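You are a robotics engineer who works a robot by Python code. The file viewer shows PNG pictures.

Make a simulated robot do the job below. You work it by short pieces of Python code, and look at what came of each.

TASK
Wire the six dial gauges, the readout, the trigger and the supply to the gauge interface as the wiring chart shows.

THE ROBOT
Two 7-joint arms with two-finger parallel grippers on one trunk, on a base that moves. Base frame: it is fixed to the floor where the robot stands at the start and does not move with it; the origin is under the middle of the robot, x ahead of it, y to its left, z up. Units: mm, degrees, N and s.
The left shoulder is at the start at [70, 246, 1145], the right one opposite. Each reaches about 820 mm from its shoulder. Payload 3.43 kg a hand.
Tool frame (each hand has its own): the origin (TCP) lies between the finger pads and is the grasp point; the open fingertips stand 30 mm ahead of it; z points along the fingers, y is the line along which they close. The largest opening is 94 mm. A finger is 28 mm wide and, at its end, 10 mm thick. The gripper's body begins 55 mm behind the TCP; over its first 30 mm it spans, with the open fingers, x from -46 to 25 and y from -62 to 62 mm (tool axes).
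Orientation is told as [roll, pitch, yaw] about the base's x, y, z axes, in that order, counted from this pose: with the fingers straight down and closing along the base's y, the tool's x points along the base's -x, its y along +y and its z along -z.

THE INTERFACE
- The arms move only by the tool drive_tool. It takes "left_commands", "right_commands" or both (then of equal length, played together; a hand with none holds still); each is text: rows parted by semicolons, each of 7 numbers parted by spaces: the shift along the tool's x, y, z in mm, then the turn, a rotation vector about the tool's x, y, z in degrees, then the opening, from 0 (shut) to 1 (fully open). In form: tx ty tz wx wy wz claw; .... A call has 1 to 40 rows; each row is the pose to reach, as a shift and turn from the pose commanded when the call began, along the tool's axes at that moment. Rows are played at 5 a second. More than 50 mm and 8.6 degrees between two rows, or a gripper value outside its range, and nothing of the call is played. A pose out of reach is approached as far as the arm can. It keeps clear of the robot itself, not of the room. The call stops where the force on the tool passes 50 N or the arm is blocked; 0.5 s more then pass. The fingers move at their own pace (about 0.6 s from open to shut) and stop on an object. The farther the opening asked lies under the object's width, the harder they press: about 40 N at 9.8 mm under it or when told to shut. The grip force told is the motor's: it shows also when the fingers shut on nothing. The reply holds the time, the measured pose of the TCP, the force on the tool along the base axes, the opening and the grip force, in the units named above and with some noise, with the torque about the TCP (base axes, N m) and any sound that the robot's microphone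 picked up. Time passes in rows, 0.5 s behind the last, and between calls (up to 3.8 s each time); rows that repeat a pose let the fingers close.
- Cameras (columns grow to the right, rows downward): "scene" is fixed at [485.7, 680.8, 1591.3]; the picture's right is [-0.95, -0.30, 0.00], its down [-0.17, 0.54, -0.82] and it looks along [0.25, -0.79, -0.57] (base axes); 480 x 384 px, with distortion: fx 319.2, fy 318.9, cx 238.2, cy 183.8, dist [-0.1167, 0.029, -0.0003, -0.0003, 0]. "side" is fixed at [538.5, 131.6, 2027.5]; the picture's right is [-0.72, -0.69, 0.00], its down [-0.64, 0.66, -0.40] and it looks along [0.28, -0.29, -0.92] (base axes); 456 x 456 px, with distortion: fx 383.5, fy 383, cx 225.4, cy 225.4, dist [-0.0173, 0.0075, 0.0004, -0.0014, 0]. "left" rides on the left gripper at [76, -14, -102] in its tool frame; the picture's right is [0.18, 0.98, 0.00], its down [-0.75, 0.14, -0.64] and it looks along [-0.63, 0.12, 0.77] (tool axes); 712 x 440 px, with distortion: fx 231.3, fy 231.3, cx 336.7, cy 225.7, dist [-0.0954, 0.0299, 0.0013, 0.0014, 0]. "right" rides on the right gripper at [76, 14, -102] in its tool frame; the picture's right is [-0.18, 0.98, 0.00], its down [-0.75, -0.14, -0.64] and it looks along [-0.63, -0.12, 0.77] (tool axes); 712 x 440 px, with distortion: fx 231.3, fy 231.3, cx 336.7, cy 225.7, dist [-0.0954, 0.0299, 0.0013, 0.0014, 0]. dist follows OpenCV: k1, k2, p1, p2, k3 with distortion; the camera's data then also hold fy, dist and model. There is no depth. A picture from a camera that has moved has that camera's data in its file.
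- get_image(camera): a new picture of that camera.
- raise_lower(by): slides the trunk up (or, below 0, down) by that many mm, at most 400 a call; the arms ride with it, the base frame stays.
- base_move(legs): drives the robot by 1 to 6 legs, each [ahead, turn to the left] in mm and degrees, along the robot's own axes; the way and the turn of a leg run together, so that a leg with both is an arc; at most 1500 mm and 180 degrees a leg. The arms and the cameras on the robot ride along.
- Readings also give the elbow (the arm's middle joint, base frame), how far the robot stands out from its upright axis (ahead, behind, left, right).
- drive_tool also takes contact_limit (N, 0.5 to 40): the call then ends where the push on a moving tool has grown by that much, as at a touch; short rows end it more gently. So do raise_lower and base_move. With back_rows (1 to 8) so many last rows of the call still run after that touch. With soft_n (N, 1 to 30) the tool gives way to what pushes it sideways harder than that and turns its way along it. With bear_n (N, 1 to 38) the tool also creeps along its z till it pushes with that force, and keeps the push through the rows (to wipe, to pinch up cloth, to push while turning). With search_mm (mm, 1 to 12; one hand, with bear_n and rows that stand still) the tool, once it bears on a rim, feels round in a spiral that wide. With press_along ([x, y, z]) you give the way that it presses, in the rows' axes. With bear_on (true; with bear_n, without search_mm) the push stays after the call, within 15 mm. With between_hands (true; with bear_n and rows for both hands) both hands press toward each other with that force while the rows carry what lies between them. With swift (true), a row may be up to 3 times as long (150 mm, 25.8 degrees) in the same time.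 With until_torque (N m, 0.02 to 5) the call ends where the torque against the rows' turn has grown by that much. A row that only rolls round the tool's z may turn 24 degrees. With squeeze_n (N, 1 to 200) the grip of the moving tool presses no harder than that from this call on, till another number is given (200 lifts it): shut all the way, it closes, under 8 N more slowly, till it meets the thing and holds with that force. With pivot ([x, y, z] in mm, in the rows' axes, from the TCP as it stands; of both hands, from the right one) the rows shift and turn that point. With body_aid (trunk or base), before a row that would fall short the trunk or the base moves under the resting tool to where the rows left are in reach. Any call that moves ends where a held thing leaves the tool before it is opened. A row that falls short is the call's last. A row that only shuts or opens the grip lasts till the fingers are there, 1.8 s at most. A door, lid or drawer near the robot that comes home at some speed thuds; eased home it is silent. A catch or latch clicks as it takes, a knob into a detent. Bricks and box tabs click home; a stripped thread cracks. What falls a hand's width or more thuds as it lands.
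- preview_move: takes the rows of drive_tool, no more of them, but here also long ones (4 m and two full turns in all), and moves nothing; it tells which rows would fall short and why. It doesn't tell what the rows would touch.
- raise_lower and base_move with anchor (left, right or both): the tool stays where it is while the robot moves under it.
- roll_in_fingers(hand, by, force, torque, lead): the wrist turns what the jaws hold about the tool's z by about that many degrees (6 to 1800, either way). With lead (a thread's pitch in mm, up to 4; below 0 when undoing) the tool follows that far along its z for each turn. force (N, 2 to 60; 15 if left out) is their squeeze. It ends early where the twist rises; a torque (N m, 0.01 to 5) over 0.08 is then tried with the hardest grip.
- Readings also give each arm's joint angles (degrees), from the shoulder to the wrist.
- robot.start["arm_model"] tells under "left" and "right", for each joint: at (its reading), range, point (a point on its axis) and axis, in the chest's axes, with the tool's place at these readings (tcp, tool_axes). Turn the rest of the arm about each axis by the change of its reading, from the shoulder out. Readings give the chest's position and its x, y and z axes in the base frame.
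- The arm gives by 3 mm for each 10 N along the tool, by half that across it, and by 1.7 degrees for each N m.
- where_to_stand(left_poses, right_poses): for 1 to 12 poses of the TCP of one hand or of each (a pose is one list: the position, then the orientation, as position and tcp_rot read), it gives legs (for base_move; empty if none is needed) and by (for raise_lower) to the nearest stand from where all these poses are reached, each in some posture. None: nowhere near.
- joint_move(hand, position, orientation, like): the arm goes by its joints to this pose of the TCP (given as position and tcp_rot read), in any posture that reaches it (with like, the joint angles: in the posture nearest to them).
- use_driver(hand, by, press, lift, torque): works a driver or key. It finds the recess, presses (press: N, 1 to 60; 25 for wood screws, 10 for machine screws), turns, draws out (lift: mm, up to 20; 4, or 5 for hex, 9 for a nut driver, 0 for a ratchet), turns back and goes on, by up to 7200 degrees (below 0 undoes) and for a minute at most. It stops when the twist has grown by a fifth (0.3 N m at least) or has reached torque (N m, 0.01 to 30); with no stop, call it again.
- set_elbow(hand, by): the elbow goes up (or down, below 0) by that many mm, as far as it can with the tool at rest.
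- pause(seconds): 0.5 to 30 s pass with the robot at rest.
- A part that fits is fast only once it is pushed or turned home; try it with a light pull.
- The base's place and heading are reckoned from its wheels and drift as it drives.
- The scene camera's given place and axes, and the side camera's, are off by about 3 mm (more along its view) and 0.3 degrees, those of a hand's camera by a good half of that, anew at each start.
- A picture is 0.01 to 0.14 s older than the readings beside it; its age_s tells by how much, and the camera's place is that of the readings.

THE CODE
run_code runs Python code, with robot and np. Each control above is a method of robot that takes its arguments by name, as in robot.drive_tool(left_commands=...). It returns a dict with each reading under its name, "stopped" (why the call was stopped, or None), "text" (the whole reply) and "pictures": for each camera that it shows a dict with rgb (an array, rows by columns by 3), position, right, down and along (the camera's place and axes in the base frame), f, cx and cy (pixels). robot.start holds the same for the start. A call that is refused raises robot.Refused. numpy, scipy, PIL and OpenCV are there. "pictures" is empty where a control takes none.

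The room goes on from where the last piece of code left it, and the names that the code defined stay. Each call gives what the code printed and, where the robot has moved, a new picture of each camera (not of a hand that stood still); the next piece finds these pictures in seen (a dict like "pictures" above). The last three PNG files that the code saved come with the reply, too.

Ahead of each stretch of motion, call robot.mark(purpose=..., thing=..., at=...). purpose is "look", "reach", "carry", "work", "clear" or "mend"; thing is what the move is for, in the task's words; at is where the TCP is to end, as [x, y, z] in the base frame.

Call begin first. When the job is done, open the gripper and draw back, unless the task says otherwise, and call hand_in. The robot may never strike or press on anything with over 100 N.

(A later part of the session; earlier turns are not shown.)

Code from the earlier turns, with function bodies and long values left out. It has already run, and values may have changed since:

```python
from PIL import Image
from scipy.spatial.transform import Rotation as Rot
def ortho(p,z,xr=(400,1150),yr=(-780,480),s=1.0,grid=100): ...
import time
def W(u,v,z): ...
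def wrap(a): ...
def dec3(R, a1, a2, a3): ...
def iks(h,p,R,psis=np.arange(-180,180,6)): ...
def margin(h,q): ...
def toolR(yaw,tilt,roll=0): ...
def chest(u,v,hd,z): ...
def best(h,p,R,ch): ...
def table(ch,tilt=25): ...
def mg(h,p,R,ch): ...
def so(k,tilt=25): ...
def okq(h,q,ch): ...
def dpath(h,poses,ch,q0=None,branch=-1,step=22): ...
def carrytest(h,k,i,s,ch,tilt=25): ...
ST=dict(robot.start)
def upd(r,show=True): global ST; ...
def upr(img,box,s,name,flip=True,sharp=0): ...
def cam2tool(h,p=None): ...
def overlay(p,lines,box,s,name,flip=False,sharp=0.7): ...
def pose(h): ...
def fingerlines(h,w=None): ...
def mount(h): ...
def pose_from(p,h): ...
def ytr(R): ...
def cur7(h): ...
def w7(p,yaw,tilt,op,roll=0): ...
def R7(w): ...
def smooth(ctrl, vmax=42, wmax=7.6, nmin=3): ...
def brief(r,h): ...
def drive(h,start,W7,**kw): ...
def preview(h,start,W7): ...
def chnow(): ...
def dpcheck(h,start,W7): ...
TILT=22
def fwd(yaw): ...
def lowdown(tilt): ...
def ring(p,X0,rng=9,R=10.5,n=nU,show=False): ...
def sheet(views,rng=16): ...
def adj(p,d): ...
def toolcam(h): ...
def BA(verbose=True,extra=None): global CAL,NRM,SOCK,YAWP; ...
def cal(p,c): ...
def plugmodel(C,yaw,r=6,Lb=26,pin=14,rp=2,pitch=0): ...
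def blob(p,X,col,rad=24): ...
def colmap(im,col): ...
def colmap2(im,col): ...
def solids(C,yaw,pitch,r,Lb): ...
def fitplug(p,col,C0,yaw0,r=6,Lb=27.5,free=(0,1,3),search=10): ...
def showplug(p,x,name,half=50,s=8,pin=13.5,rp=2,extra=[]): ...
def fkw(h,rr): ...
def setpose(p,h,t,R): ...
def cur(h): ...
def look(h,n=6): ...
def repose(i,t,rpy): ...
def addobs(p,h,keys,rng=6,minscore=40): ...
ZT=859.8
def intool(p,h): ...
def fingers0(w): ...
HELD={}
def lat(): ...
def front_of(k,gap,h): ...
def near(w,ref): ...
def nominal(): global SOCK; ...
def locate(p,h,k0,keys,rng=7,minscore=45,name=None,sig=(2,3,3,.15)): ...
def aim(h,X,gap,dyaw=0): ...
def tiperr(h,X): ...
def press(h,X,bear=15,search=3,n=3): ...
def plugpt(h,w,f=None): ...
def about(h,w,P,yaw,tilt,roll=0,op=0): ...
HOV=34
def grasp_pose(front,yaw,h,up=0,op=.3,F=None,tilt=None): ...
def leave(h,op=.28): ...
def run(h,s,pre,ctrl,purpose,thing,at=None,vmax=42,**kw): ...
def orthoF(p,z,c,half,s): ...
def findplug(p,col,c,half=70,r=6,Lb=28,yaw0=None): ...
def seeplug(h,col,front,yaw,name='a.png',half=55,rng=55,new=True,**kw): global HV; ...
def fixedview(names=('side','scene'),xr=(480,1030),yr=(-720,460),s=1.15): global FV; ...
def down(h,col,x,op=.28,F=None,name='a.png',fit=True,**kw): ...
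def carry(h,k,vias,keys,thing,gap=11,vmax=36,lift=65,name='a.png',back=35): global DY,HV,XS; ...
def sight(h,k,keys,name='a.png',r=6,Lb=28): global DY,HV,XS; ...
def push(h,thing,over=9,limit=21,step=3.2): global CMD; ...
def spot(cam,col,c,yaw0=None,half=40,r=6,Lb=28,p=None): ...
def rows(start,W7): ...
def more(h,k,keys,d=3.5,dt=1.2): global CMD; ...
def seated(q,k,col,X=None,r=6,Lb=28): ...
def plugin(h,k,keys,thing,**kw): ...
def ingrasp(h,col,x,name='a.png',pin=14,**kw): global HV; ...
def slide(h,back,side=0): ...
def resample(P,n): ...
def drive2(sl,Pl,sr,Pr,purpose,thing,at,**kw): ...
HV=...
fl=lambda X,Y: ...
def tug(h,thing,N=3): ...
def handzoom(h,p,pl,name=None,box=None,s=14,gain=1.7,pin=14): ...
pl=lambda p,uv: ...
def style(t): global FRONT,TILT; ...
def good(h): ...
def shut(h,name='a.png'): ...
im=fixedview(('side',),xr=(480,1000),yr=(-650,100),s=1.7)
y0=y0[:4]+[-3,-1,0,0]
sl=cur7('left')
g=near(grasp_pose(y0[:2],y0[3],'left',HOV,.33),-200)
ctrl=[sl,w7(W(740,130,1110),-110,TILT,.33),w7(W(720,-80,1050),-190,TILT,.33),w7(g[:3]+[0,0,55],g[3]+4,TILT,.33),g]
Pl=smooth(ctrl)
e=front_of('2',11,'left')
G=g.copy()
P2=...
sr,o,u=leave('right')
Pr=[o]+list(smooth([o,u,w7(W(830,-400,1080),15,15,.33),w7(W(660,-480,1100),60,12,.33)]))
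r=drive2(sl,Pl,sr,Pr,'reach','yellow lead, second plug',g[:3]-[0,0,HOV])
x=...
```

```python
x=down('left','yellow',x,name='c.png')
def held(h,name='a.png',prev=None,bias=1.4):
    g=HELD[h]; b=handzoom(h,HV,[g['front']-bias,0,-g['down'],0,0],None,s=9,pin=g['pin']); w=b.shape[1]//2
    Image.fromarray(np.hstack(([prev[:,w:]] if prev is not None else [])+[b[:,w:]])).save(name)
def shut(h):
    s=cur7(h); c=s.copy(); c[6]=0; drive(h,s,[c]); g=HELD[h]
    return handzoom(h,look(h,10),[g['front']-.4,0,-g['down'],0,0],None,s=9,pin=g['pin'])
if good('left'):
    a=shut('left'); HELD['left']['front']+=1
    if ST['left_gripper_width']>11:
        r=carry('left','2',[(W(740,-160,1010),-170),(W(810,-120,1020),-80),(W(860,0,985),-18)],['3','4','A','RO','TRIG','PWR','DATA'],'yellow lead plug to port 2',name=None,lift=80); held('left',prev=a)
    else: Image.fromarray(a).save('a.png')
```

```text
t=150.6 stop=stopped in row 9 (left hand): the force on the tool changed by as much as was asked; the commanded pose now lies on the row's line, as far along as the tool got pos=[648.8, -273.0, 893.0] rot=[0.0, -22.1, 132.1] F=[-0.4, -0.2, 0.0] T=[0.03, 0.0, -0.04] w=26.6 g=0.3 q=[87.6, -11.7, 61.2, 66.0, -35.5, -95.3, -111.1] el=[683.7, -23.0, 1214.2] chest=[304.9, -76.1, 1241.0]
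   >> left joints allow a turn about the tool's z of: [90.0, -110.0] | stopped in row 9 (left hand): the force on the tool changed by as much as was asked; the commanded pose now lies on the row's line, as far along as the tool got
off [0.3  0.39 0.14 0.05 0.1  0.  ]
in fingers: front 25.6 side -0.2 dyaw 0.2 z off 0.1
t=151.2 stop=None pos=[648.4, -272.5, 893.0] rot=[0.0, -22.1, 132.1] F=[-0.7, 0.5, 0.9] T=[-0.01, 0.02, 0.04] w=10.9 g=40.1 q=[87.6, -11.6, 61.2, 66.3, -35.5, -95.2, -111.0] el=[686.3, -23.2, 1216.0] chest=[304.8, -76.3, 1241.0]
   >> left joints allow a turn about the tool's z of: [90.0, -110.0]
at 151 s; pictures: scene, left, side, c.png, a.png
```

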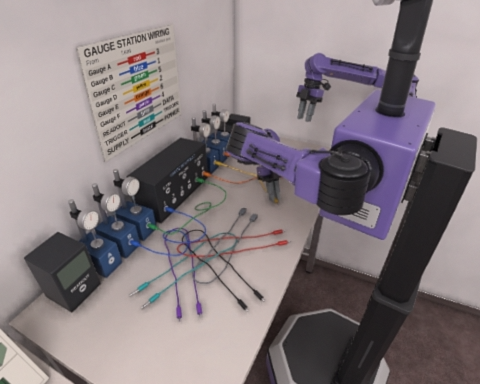

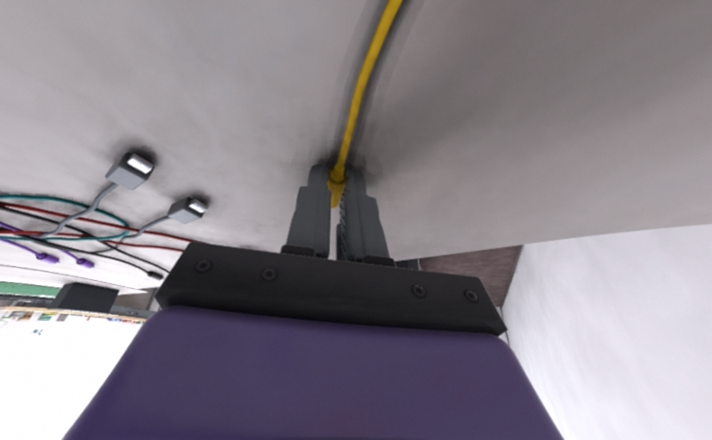

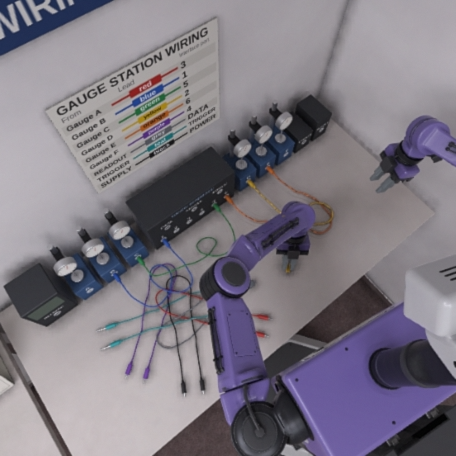

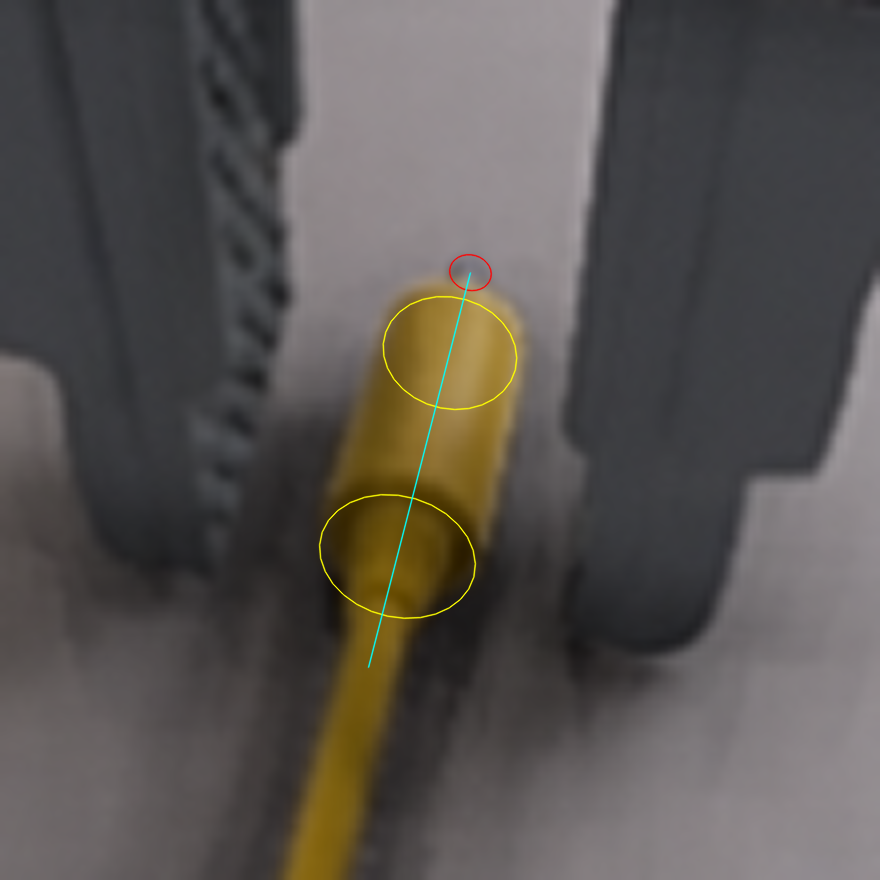

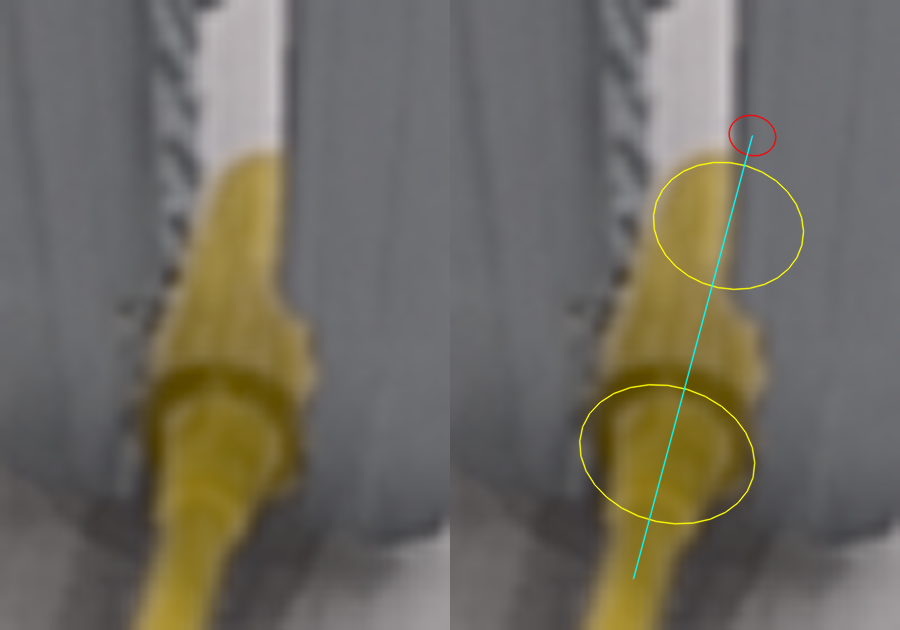

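```python
HELD['left']['front']+=.5
r=carry('left','2',[(W(740,-160,1010),-170),(W(810,-120,1020),-80),(W(860,0,985),-18)],['3','4','A','RO','TRIG','PWR','DATA'],'yellow lead plug to port 2',name=None,lift=80); held('left',prev=a,bias=1.9)
```

```text
preview 34 rows: every row is in reach
t=158.4 stop=None pos=[919.6, -92.9, 931.4] rot=[0.2, -22.5, -8.2] F=[0.1, 0.1, 0.3] T=[-0.01, 0.04, 0.0] w=10.9 g=39.7 q=[124.6, -16.6, 0.6, 91.8, 0.3, -12.8, 30.8] el=[655.0, -13.3, 1374.5] chest=[305.8, -76.9, 1239.5]
   >> left joints allow a turn about the tool's z of: [260.0, -50.0]
landed off by [ 1.59 -0.59 -0.58 -0.15  0.4   0.18]
locate 2 from ['3', '4', 'A', 'PWR'] du dv dz dyaw [ 0.37 -0.17 -0.92  0.06] sd [0.16 0.2  0.13 0.05] res px [-0.01  0.01 -0.03  0.    0.02  0.21  0.02 -0.12]
tip in/left/up [-9.52 -0.22  0.63]
at 159 s; pictures: scene, left, side, b.png, a.png
```

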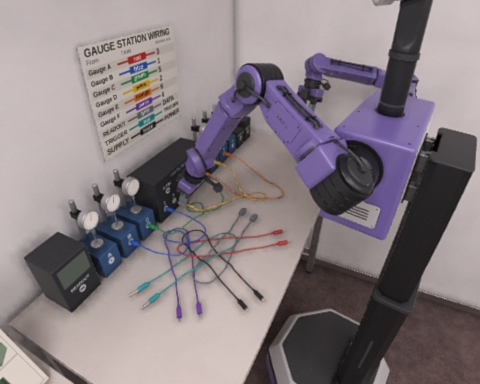

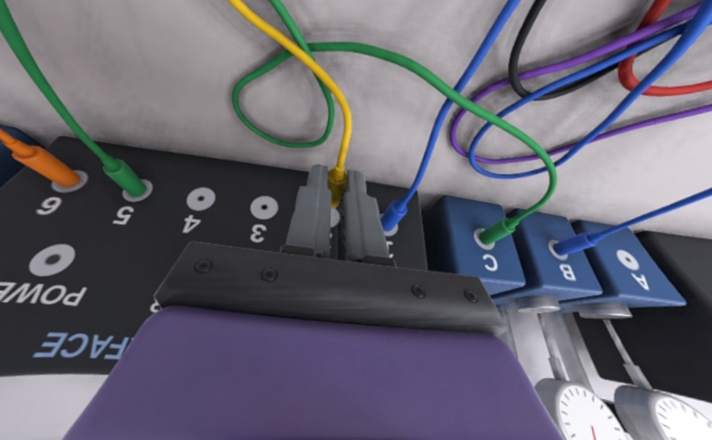

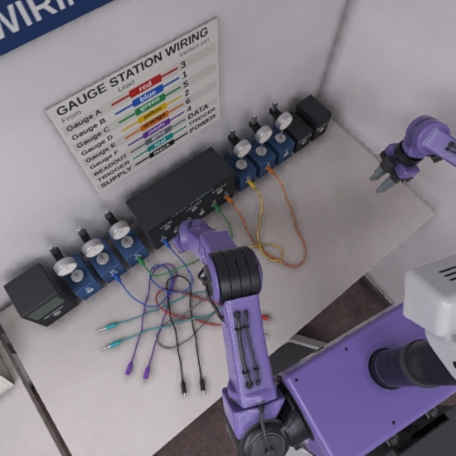

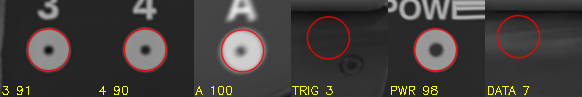

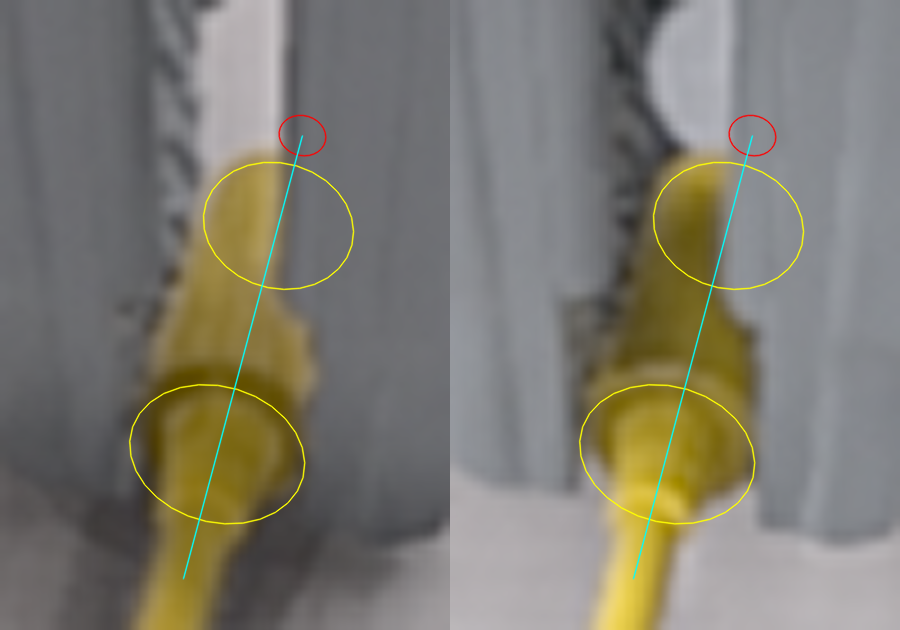

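```python
plugin('left','2',['3','4','A','PWR'],'yellow lead plug in port 2',over=8)
fixedview(('scene',),xr=(480,1000),yr=(-500,400),s=1.5).save('c.png')
```

```text
t=161.2 stop=None pos=[944.0, -95.4, 931.3] rot=[-0.1, -21.8, -7.9] F=[-12.1, 3.8, 0.4] T=[0.11, 0.24, 0.06] w=10.9 g=40.2 q=[120.7, -14.2, 0.0, 83.9, 1.1, -18.6, 30.9] el=[668.6, -5.4, 1355.9] chest=[302.9, -75.7, 1241.6]
   >> left joints allow a turn about the tool's z of: [260.0, -70.0] | heard: snap
tip in/left/up [14.66  0.7   0.03] mean F [-11.43, 3.67, 0.93]
locate 2 from ['3', '4', 'A'] du dv dz dyaw [ 0.87  0.38 -1.01 -0.08] sd [0.25 0.19 0.2  0.07] res px [-0.03  0.08  0.02 -0.03  0.02 -0.05]
tip in/left/up [14.15  0.14  0.11]
t=162.1 stop=None pos=[943.8, -95.5, 931.2] rot=[-0.1, -21.9, -7.6] F=[2.7, 1.6, 0.0] T=[0.07, -0.04, 0.06] w=10.9 g=39.3 q=[121.4, -14.8, -0.1, 85.2, 1.1, -17.5, 31.1] el=[665.9, -8.4, 1360.7] chest=[305.7, -76.7, 1240.9]
   >> left joints allow a turn about the tool's z of: [260.0, -60.0]
PULL N 1.7 [ 2.04  2.26 -0.09] depth 14.15 -> [14.02  0.23  0.08]
at 162 s; pictures: scene, left, side, b.png, a.png, c.png
```

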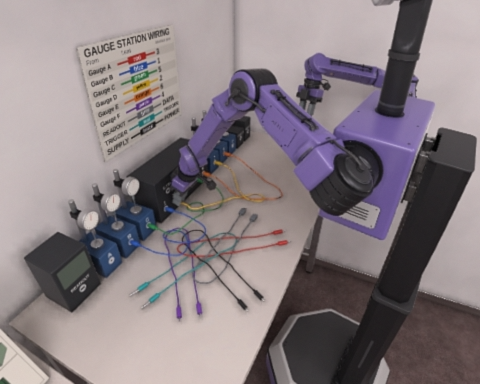

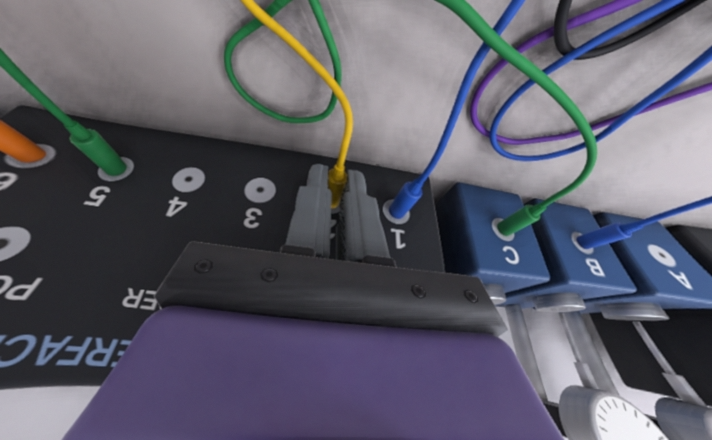

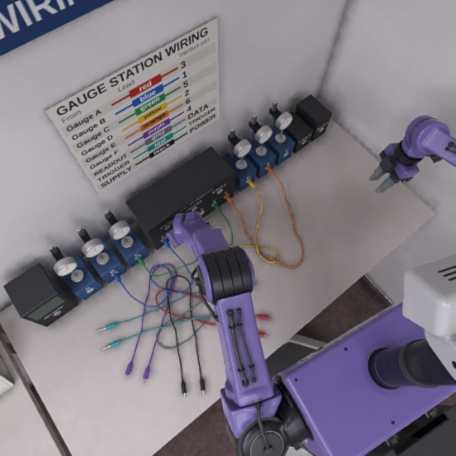

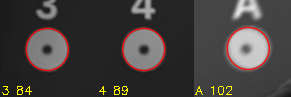

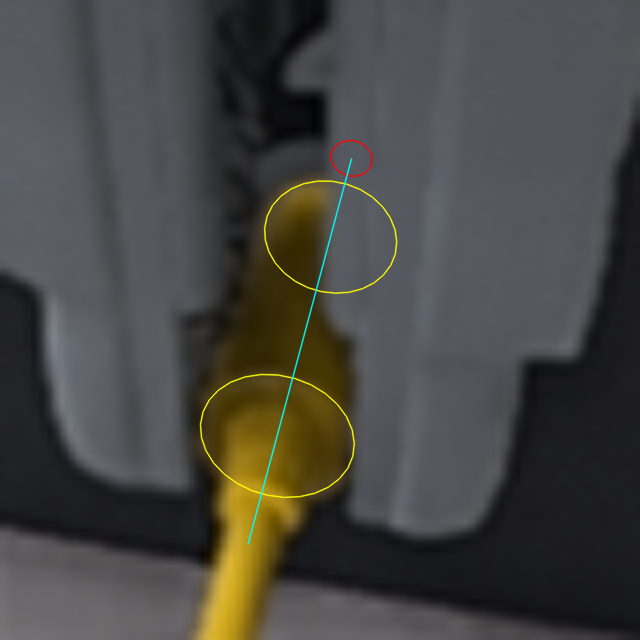

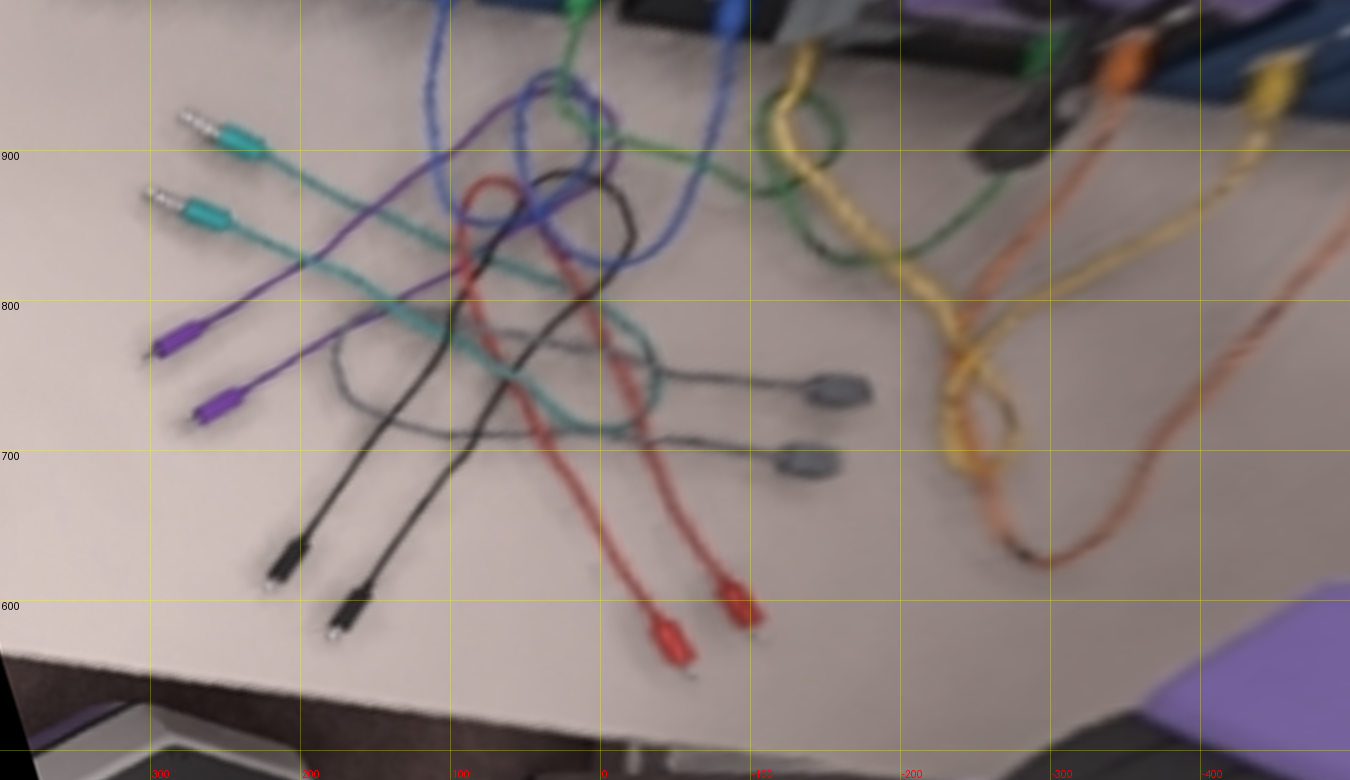

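```python
def w7t(p,yaw,tilt,op=0): return w7(np.array(p,float),yaw,tilt,op)
k0=spot('scene','black',(627,207),145,22); k0=k0[:4]+[-4,-2,0,0]
style(12); s,o,u=leave('left'); g=near(grasp_pose(k0[:2],k0[3],'left',HOV,.33),-200)
ctrl=[o,u,w7(W(850,80,1030),-45,18,.33),w7(W(720,230,1010),-150,12,.33),w7(g[:3]+[0,0,45],g[3]+4,12,.33),g]
Pl=np.array([o]+list(smooth(ctrl))); preview('left',s,Pl); 
G=g.copy(); G[2]-=HOV
up1=smooth([G,w7t(G[:3]+[10,-5,80],G[3],12),w7t([720,150,1070],-160,15),w7t([790,105,1150],-105,30),w7t([790,105,1350],-70,60)])
up2=smooth([up1[-1],w7t([790,105,1520],-65,82),w7t([780,105,1680],-65,92)])
tr=smooth([up2[-1],w7t([700,-150,1690],-80,92),w7t([590,-380,1640],-85,92)])
HELD['left']=dict(front=23,pin=11,down=26,tilt=12); e=front_of('PWR',11,'left')
dn=smooth([tr[-1],w7t([590,-385,1590],-85,90),w7t([740,-470,1400],-65,75),w7t([850,-400,1200],-40,45),w7t(e[:3]-NRM*55+[0,-10,60],-10,15),e])
allp=list(Pl[2::4])+[g]+list(up1[2::4])+[up1[-1],up2[len(up2)//2],up2[-1]]+list(tr[2::4])+[tr[-1]]+list(dn[2::3])+[e]
print(len(allp),robot.preview_move(left_commands=rows(s,allp))['text'])
for nm,P in (('reach',Pl),('up1',up1),('up2',up2),('tr',tr),('dn',dn)):
    print(nm,len(P),[int(mg('left',w[:3],R7(w),chnow())) for w in P[::2]])
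```

```text
scene black score 337 [615.45 215.24 865.8  145.48]
preview 32 rows: left hand would fall short: row 30 (row 30: joint 4 at its end (1 is at the shoulder); short by 16.0 mm and 5.0 degrees; another posture of the arm reaches the last pose; with body_aid the robot looks for a place from which the rows are in reach)
32 left hand would fall short: row 8, 17, 18, 19, 20, 21, 22, 23, 24, 25, 26, 27, 28, 29, 30, 31, 32 (row 8: joint 4 at its end (1 is at the shoulder); short by 6.0 mm and 2.0 degrees; another posture of the arm reaches the last pose; with body_aid the robot looks for a place from which the rows are in reach)
reach 32 [58, 50, 38, 32, 28, 26, 24, 23, 22, 20, 17, 14, 9, 5, 0, -1]
up1 25 [3, 0, 4, 8, 13, 18, 12, 12, 10, 28, 27, 26, 25]
up2 11 [26, 31, 19, 36, 37, 33]
tr 15 [32, 28, 33, 32, 32, 34, 34, 31]
dn 24 [31, 32, 30, 26, 23, 22, 22, 23, 24, 27, 29, 27]
at 162 s; pictures: scene, side
```

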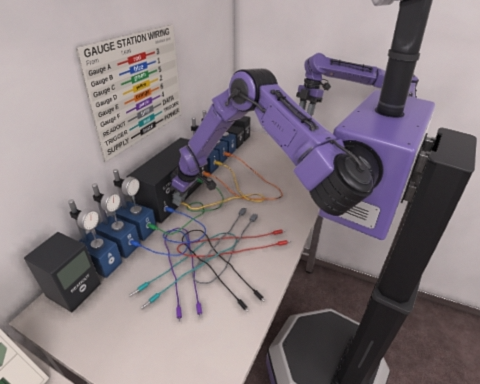

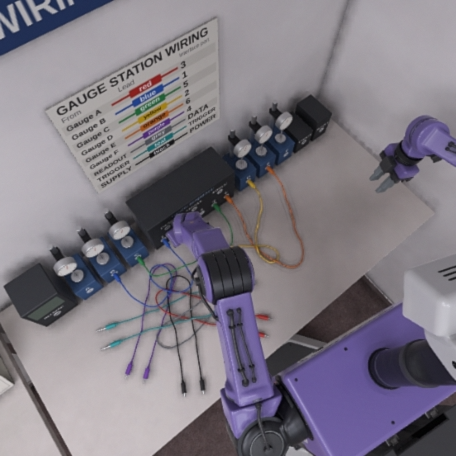

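```python
def coarse(P,n): P=np.array(P); return list(P[np.unique(np.round(np.linspace(0,len(P)-1,n+1)[1:]).astype(int))])
def tryp(h,s,segs,ns):
    allp=[];lab=[]
    for i,(P,n) in enumerate(zip(segs,ns)): c=coarse(P,n); allp+=c; lab.append(len(allp))
    t=robot.preview_move(**{h+'_commands':rows(s,allp)})['text']; print(lab,t[:260]); return t
for tl in (16,22):
    TILT=tl; g=near(grasp_pose(k0[:2],k0[3],'left',22,.33),-200); G=g.copy(); G[2]-=22
    Pl=smooth([o,u,w7(W(850,80,1030),-45,20,.33),w7(W(760,200,990),-150,tl,.33),w7(g[:3]+[20,-15,25],g[3]+4,tl,.33),g]); tryp('left',s,[Pl,[G]],[32,1])
for y1_,t1_,y2_,t2_,y3_,t3_ in [(-105,30,-70,60,-65,92),(-90,30,-30,50,-15,90),(-60,25,-10,50,0,85),(-105,30,-90,60,-90,92),(-90,30,-45,45,-45,80)]:
    up1=smooth([G,w7t(G[:3]+[25,-15,70],G[3]+5,22),w7t([740,140,1060],-150,22),w7t([790,105,1150],y1_,t1_),w7t([790,105,1350],y2_,t2_)])
    up2=smooth([up1[-1],w7t([790,105,1520],(y2_+y3_)/2,(t2_+t3_)/2+5),w7t([780,105,1680],y3_,t3_)])
    tr=smooth([up2[-1],w7t([700,-150,1690],(y3_-85)/2,92),w7t([590,-380,1640],-85,92)])
    dn=smooth([tr[-1],w7t([590,-385,1590],-85,90),w7t([740,-470,1400],-65,75),w7t([850,-400,1200],-40,45),w7t(e[:3]-NRM*55+[0,-10,60],-10,22),e])
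    print((y1_,t1_,y2_,t2_,y3_,t3_)); tryp('left',s,[Pl,up1,up2,tr,dn],[6,10,6,6,10])
```

```text
[30, 31] every row is in reach
[30, 31] every row is in reach
(-105, 30, -70, 60, -65, 92)
[6, 16, 22, 28, 38] left hand would fall short: row 16, 17, 18, 19, 20, 21, 22, 23, 24, 25, 26, 27, 28, 29, 30, 31, 32, 33, 34, 35, 36, 37, 38 (row 16: the arm would meet the robot's body; short by 4.0 mm and 1.0 degrees; another posture of the arm reaches the last pose; with bod
(-90, 30, -30, 50, -15, 90)
[6, 16, 22, 28, 38] left hand would fall short: row 14, 15, 16, 17, 18, 19, 20, 21, 22, 23, 24, 25, 26, 27, 28, 29, 30, 31, 32, 33, 34, 35, 36, 37, 38 (row 14: the arm would meet the robot's body; short by 40.0 mm and 13.0 degrees; another posture of the arm reaches the last pose
(-60, 25, -10, 50, 0, 85)
[6, 16, 22, 28, 38] left hand would fall short: row 14, 15, 16, 17, 18, 19, 20, 21, 22, 23, 24, 25, 26, 27, 28, 29, 30, 31, 32, 33, 34, 35, 36, 37, 38 (row 14: the arm would meet the robot's body; short by 60.0 mm and 23.0 degrees; another posture of the arm reaches the last pose
(-105, 30, -90, 60, -90, 92)
[6, 16, 22, 28, 38] left hand would fall short: row 18, 19, 20, 21, 22, 23, 24, 25, 26, 27, 28, 29, 30, 31, 32, 33, 34, 35, 36, 37, 38 (row 18: joint 1, 6 at its end (1 is at the shoulder); short by 33.0 mm and 4.0 degrees; another posture of the arm reaches the last pose; with b
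(-90, 30, -45, 45, -45, 80)
[6, 16, 22, 28, 38] left hand would fall short: row 14, 15, 16, 17, 18, 19, 20, 21, 22, 23, 24, 25, 26, 27, 28, 29, 30, 31, 32, 33, 34, 35, 36, 37, 38 (row 14: the arm would meet the robot's body; short by 7.0 mm and 2.0 degrees; another posture of the arm reaches the last pose;
at 162 s; pictures: scene, side
```

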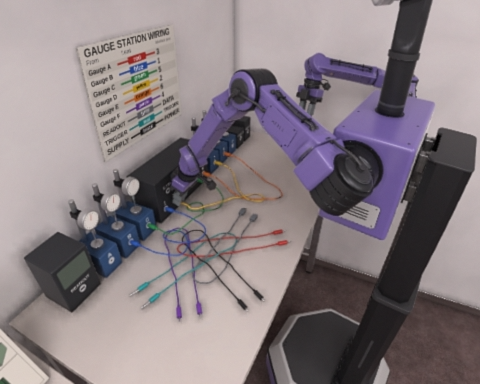

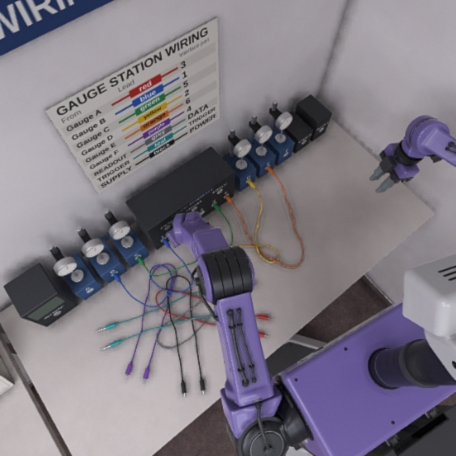

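```python
import re
TILT=16; FRONT=24.3; g=near(grasp_pose(k0[:2],k0[3],'left',22,.33),-200); G=g.copy(); G[2]-=22
Pl=smooth([o,u,w7(W(850,80,1030),-45,20,.33),w7(W(760,200,990),-150,16,.33),w7(g[:3]+[20,-15,25],g[3]+4,16,.33),g])
def firstfail(t):
    if t.startswith('every'): return 99
    return int(re.search(r'row (\d+)',t).group(1))
def mk(pr):
    X,Y,y1,y2,y3,y4,t1,t2,t3,t4=pr
    up=smooth([G,w7t(G[:3]+[25,-15,70],G[3]+5,16),w7t([750,130,1050],-160,16),w7t([X,Y,1160],y1,t1),w7t([X,Y,1350],y2,t2),w7t([X-15,Y,1520],y3,t3),w7t([X-30,Y,1680],y4,t4)])
    tr=smooth([up[-1],w7t([720,-170,1690],(y4-85)/2,92),w7t([590,-380,1640],-85,92)])
    dn=smooth([tr[-1],w7t([590,-385,1590],-85,90),w7t([740,-470,1400],-65,75),w7t([850,-400,1200],-40,45),w7t(e[:3]-NRM*55+[0,-10,60],-10,18),e])
    return up,tr,dn
rng_=np.random.default_rng(0); res=[]; t0=time.time()
for i in range(60):
    y1=rng_.uniform(-150,-60); y2=y1+rng_.uniform(-20,60); y3=y2+rng_.uniform(-20,40); y4=np.clip(y3+rng_.uniform(-20,30),-110,10)
    t1=rng_.uniform(10,45); t2=t1+rng_.uniform(0,45); t4=rng_.uniform(80,110); t3=rng_.uniform(t2,t4)
    pr=[rng_.uniform(830,900),rng_.uniform(-20,110),y1,y2,y3,y4,t1,t2,t3,t4]; up,tr,dn=mk(pr)
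    try: t=robot.preview_move(left_commands=rows(s,coarse(Pl,6)+coarse(up,18)+coarse(tr,5)+coarse(dn,10)))['text']
    except robot.Refused as ex: t='row 0 '+str(ex)
    res.append((firstfail(t),np.round(pr),t[t.find('('):][:70]))
    if time.time()-t0>200: break
print(time.time()-t0)
for r_ in sorted(res,key=lambda a:-a[0])[:20]: print(*r_)
```

```text
Traceback (most recent call last):
  File "code68", line 17, in <module>
    t1=rng_.uniform(10,45); t2=t1+rng_.uniform(0,45); t4=rng_.uniform(80,110); t3=rng_.uniform(t2,t4)
                                                                                  ~~~~~~~~~~~~^^^^^^^
ValueError: high - low < 0
at 162 s; pictures: scene, side
```

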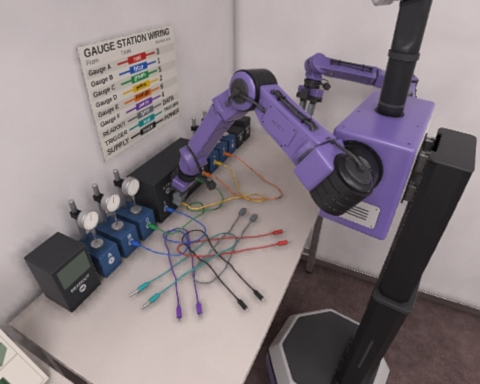

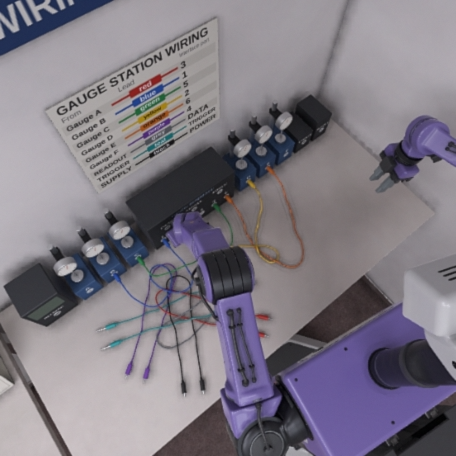

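```python
t0=time.time()
for i in range(60):
    y1=rng_.uniform(-150,-60); y2=y1+rng_.uniform(-20,60); y3=y2+rng_.uniform(-20,40); y4=np.clip(y3+rng_.uniform(-20,30),-110,10)
    t1=rng_.uniform(10,45); t2=t1+rng_.uniform(0,45); t4=rng_.uniform(80,115); t3=t2+(t4-t2)*rng_.uniform()
    pr=[rng_.uniform(830,900),rng_.uniform(-20,110),y1,y2,y3,y4,t1,t2,t3,t4]; up,tr,dn=mk(pr)
    try: t=robot.preview_move(left_commands=rows(s,coarse(Pl,6)+coarse(up,18)+coarse(tr,5)+coarse(dn,10)))['text']
    except robot.Refused as ex: t='row 0 '+str(ex)
    res.append((firstfail(t),np.round(pr),t[t.find('('):][:70]))
    if time.time()-t0>120: break
print(time.time()-t0,len(res))
for r_ in sorted(res,key=lambda a:-a[0])[:24]: print(*r_)
```

```text
58.78861165046692 69
99 [894. -14. -94. -37. -35. -27.  31.  69.  76.  85.] h
99 [870. -19. -68. -43. -28. -39.  28.  52.  83.  83.] h
99 [ 874.   45. -107.  -54.  -29.   -3.   14.   18.   74.   82.] h
99 [ 879.   18. -112.  -53.  -15.  -10.   36.   77.   94.   97.] h
99 [ 844.   36. -121.  -83.  -74.  -44.   37.   75.   77.   89.] h
99 [ 881.   48. -118.  -65.  -40.  -46.   43.   44.   54.   86.] h
34 [846. -13. -79. -80. -47. -64.  22.  29.  80.  94.] (row 34: the arm would meet the robot's body; short by 107.0 mm and 18
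34 [ 859.   50. -142. -106.  -78.  -58.   21.   57.   68.   88.] (row 34: the arm would meet the robot's body; short by 48.0 mm and 8.0
34 [892.  83. -89. -80. -80. -53.  17.  40.  47.  81.] (row 34: the arm would meet the robot's body; short by 56.0 mm and 10.
34 [ 840.   17. -104. -108.  -82.  -58.   21.   44.   85.  101.] (row 34: the arm would meet the robot's body; short by 60.0 mm and 10.
33 [895.  27. -88. -77. -89. -73.  28.  42.  89.  95.] (row 33: the arm would meet the robot's body; short by 32.0 mm and 4.0
33 [ 847.   95. -144.  -97. -113. -110.   25.   69.   77.  100.] (row 33: the arm would meet the robot's body; short by 46.0 mm and 6.0
33 [ 852.   15. -139.  -89. -106. -107.   25.   47.   99.  114.] (row 33: the arm would meet the robot's body; short by 49.0 mm and 7.0
33 [ 858.   94. -143. -123.  -99. -110.   24.   26.   33.  105.] (row 33: the arm would meet the robot's body; short by 50.0 mm and 7.0
33 [ 871.    6. -135. -101. -102.  -87.   26.   49.   54.  108.] (row 33: the arm would meet the robot's body; short by 44.0 mm and 6.0
33 [871.  -4. -81. -55. -70. -70.  13.  34.  60.  95.] (row 33: the arm would meet the robot's body; short by 29.0 mm and 4.0
33 [ 853.    3. -125. -130.  -98.  -90.   27.   67.   78.   83.] (row 33: the arm would meet the robot's body; short by 45.0 mm and 6.0
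33 [ 835.   12. -100. -102.  -89. -108.   35.   67.   89.  103.] (row 33: the arm would meet the robot's body; short by 46.0 mm and 6.0
33 [ 881.   -9. -133.  -75.  -88.  -86.   24.   34.   81.  106.] (row 33: the arm would meet the robot's body; short by 47.0 mm and 6.0
33 [866.  40. -82. -93. -75. -75.  31.  63.  90. 100.] (row 33: the arm would meet the robot's body; short by 32.0 mm and 4.0
33 [ 889.   43. -124. -126. -104.  -89.   17.   61.   83.  103.] (row 33: the arm would meet the robot's body; short by 44.0 mm and 6.0
33 [ 869.  102. -107. -107. -117. -102.   40.   70.   83.   93.] (row 33: the arm would meet the robot's body; short by 50.0 mm and 7.0
33 [ 872.    5. -115. -122.  -89.  -65.   12.   21.   85.  102.] (row 33: the arm would meet the robot's body; short by 19.0 mm and 3.0
33 [ 857.   54. -115.  -85.  -70.  -73.   21.   45.   80.  101.] (row 33: the arm would meet the robot's body; short by 32.0 mm and 4.0
at 162 s; pictures: scene, side
```

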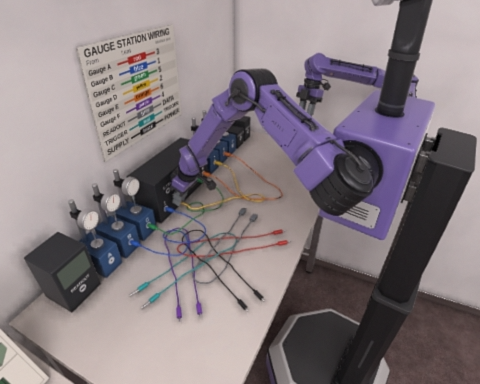

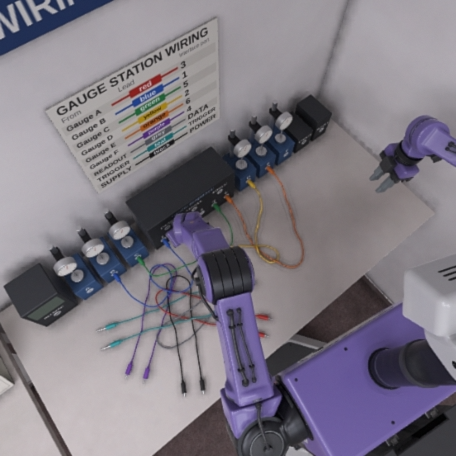

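```python
PRK=[844,36,-121,-83,-74,-44,37,75,77,89]
r=run('left',s,[o],[o,u,w7(W(850,80,1030),-45,20,.33),w7(W(760,200,990),-150,16,.33),w7(g[:3]+[20,-15,25],g[3]+4,16,.33),g],'reach','black lead, first plug',at=G[:3])
if r:
    x=seeplug('left','black',k0[:2],k0[3],rng=22,free=(0,1,3,5,6))
    q=cal(HV,'left'); ortho(q,ZT+6,xr=(555,665),yr=(130,250),s=9,grid=10).save('b.png')
```

```text
preview 32 rows: every row is in reach
t=169.3 stop=None pos=[629.9, 202.4, 914.8] rot=[0.3, -15.8, 145.1] F=[-0.7, -0.6, 0.4] T=[-0.04, -0.02, 0.0] w=30.3 g=0.0 q=[161.4, 60.0, -24.8, 140.3, -77.4, -61.5, -133.5] el=[585.1, 360.7, 1360.1] chest=[305.7, -76.5, 1240.7]
   >> left joints allow a turn about the tool's z of: [40.0, -360.0]
landed off by [-1.57  2.93  0.3  -0.3  -0.2   0.29]
plug [612.34 215.49 865.8  144.45   0.     6.5   36.34]
at 169 s; pictures: scene, left, side, a.png, b.png
```

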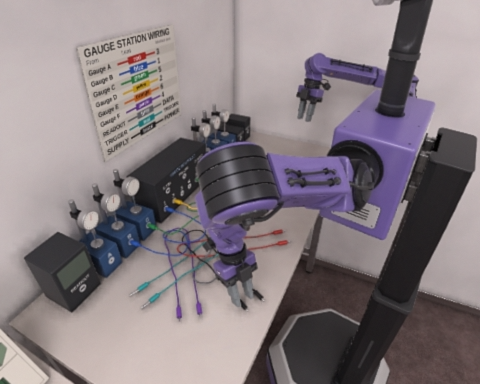

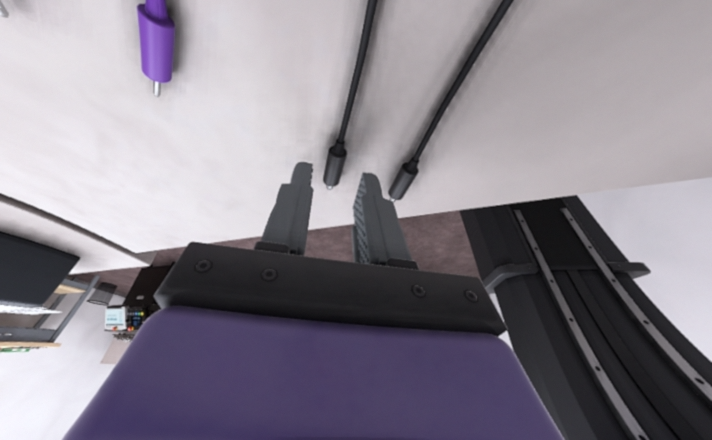

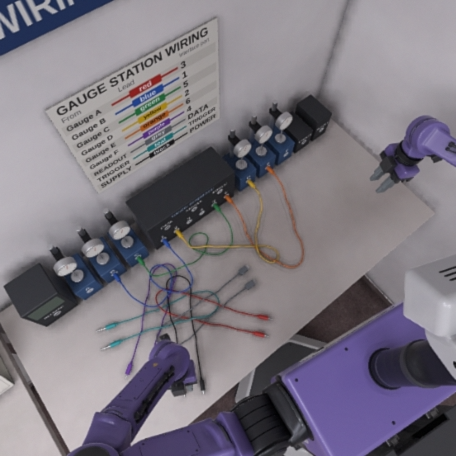

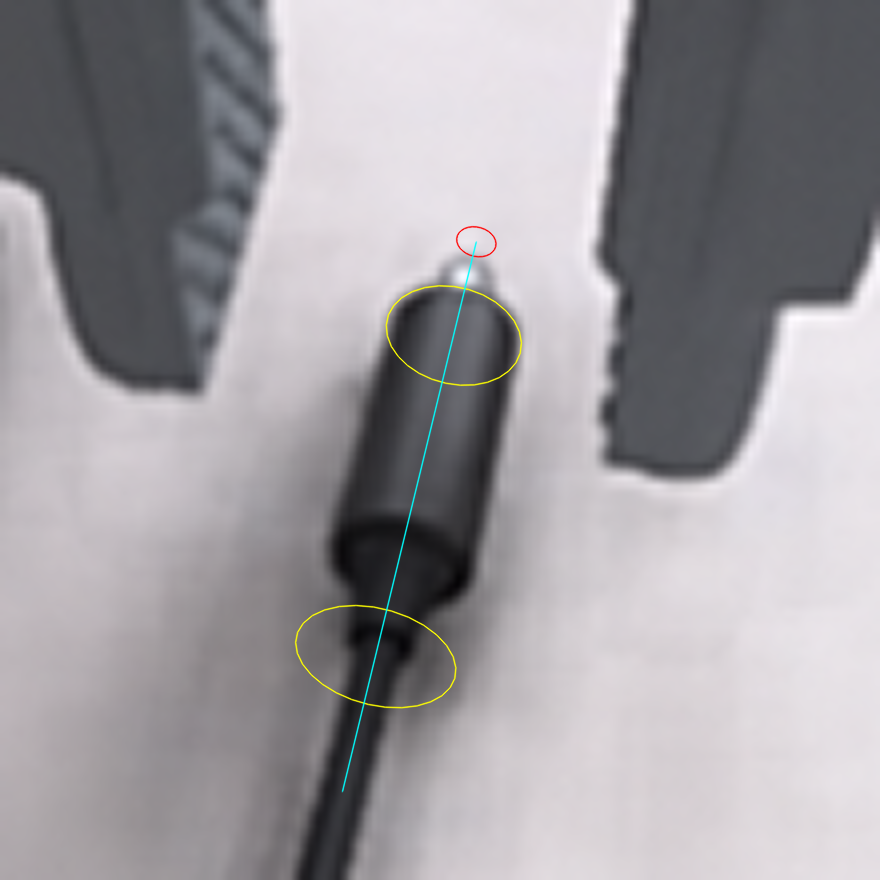

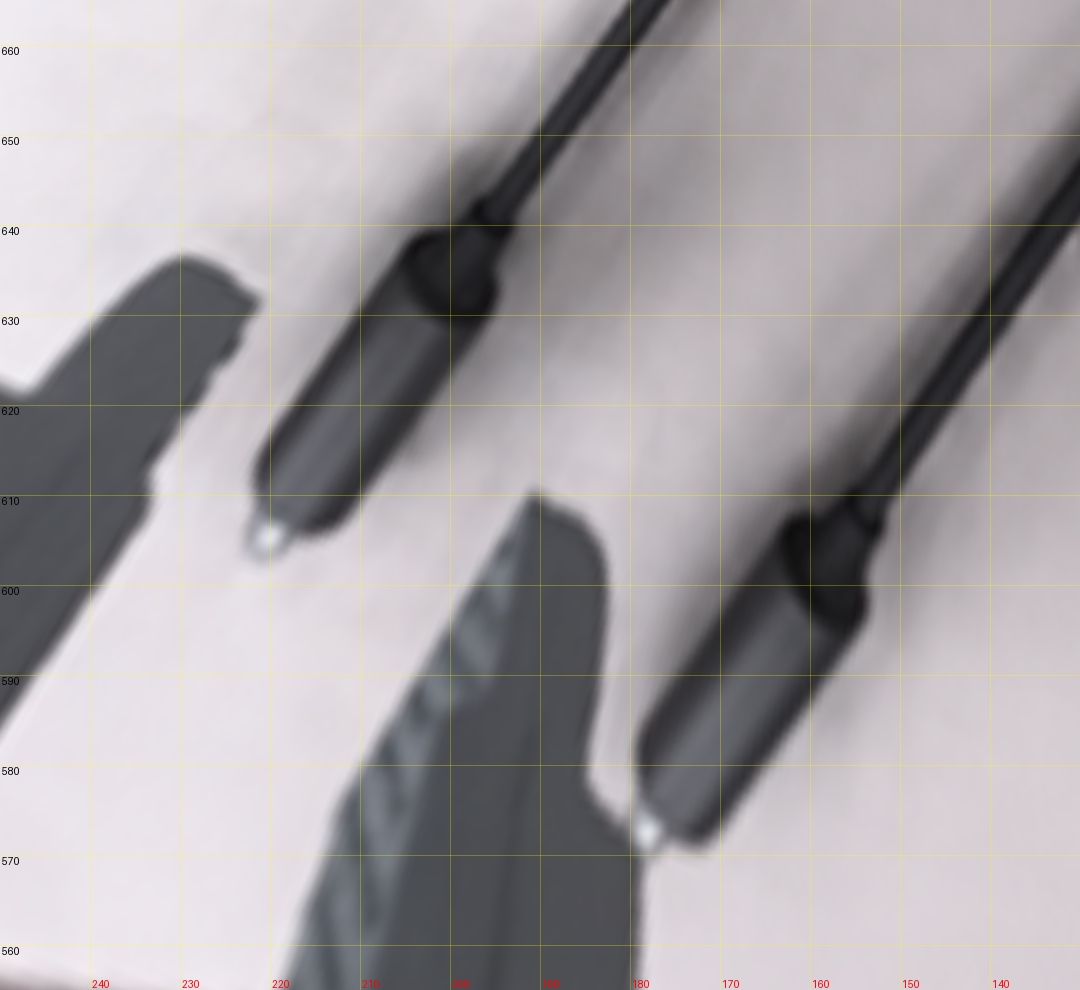

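```python
_colmap=colmap
def colmap(im,col):
    if col=='black':
        l=im.astype(np.float32).mean(-1); b=np.percentile(l,75); return np.clip((.66*b-l)/(.2*b),0,1)
    return _colmap(im,col)
x=fitplug(cal(HV,'left'),'black',[612,216,ZT+6],144.5,Lb=28,search=2.5); print(x); showplug(cal(HV,'left'),x,'b.png',45,8,pin=9.5,rp=2.75)
x=down('left','black',x,fit=False) or x
HV=look('left'); t,R=HV['tcp']; m=cur7('left'); q=cal(setpose(HV,'left',np.r_[t[:2],ZT+lowdown(m[4])],R),'left'); showplug(q,x,'c.png',45,9,pin=9.5,rp=2.75)
x2=ingrasp('left','black',x,name='a.png',pin=9.5)
```

```text
[615.08 213.64 865.8  144.25   0.     6.    28.  ]
t=171.6 stop=stopped in row 9 (left hand): the force on the tool changed by as much as was asked; the commanded pose now lies on the row's line, as far along as the tool got pos=[633.6, 199.1, 892.1] rot=[0.0, -16.1, 144.4] F=[1.2, 0.6, 0.3] T=[0.02, -0.02, 0.02] w=26.9 g=0.1 q=[150.9, 60.8, -17.3, 137.1, -80.4, -60.1, -131.7] el=[608.4, 358.1, 1345.3] chest=[305.6, -76.6, 1240.3]
   >> left joints allow a turn about the tool's z of: [40.0, -360.0] | stopped in row 9 (left hand): the force on the tool changed by as much as was asked; the commanded pose now lies on the row's line, as far along as the tool got
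off [-1.2  -0.34 -0.4   0.15  0.1   0.  ]
in fingers: front 13.7 side -0.3 dyaw 3.5 z off -0.4
at 172 s; pictures: scene, left, side, b.png, c.png, a.png
```

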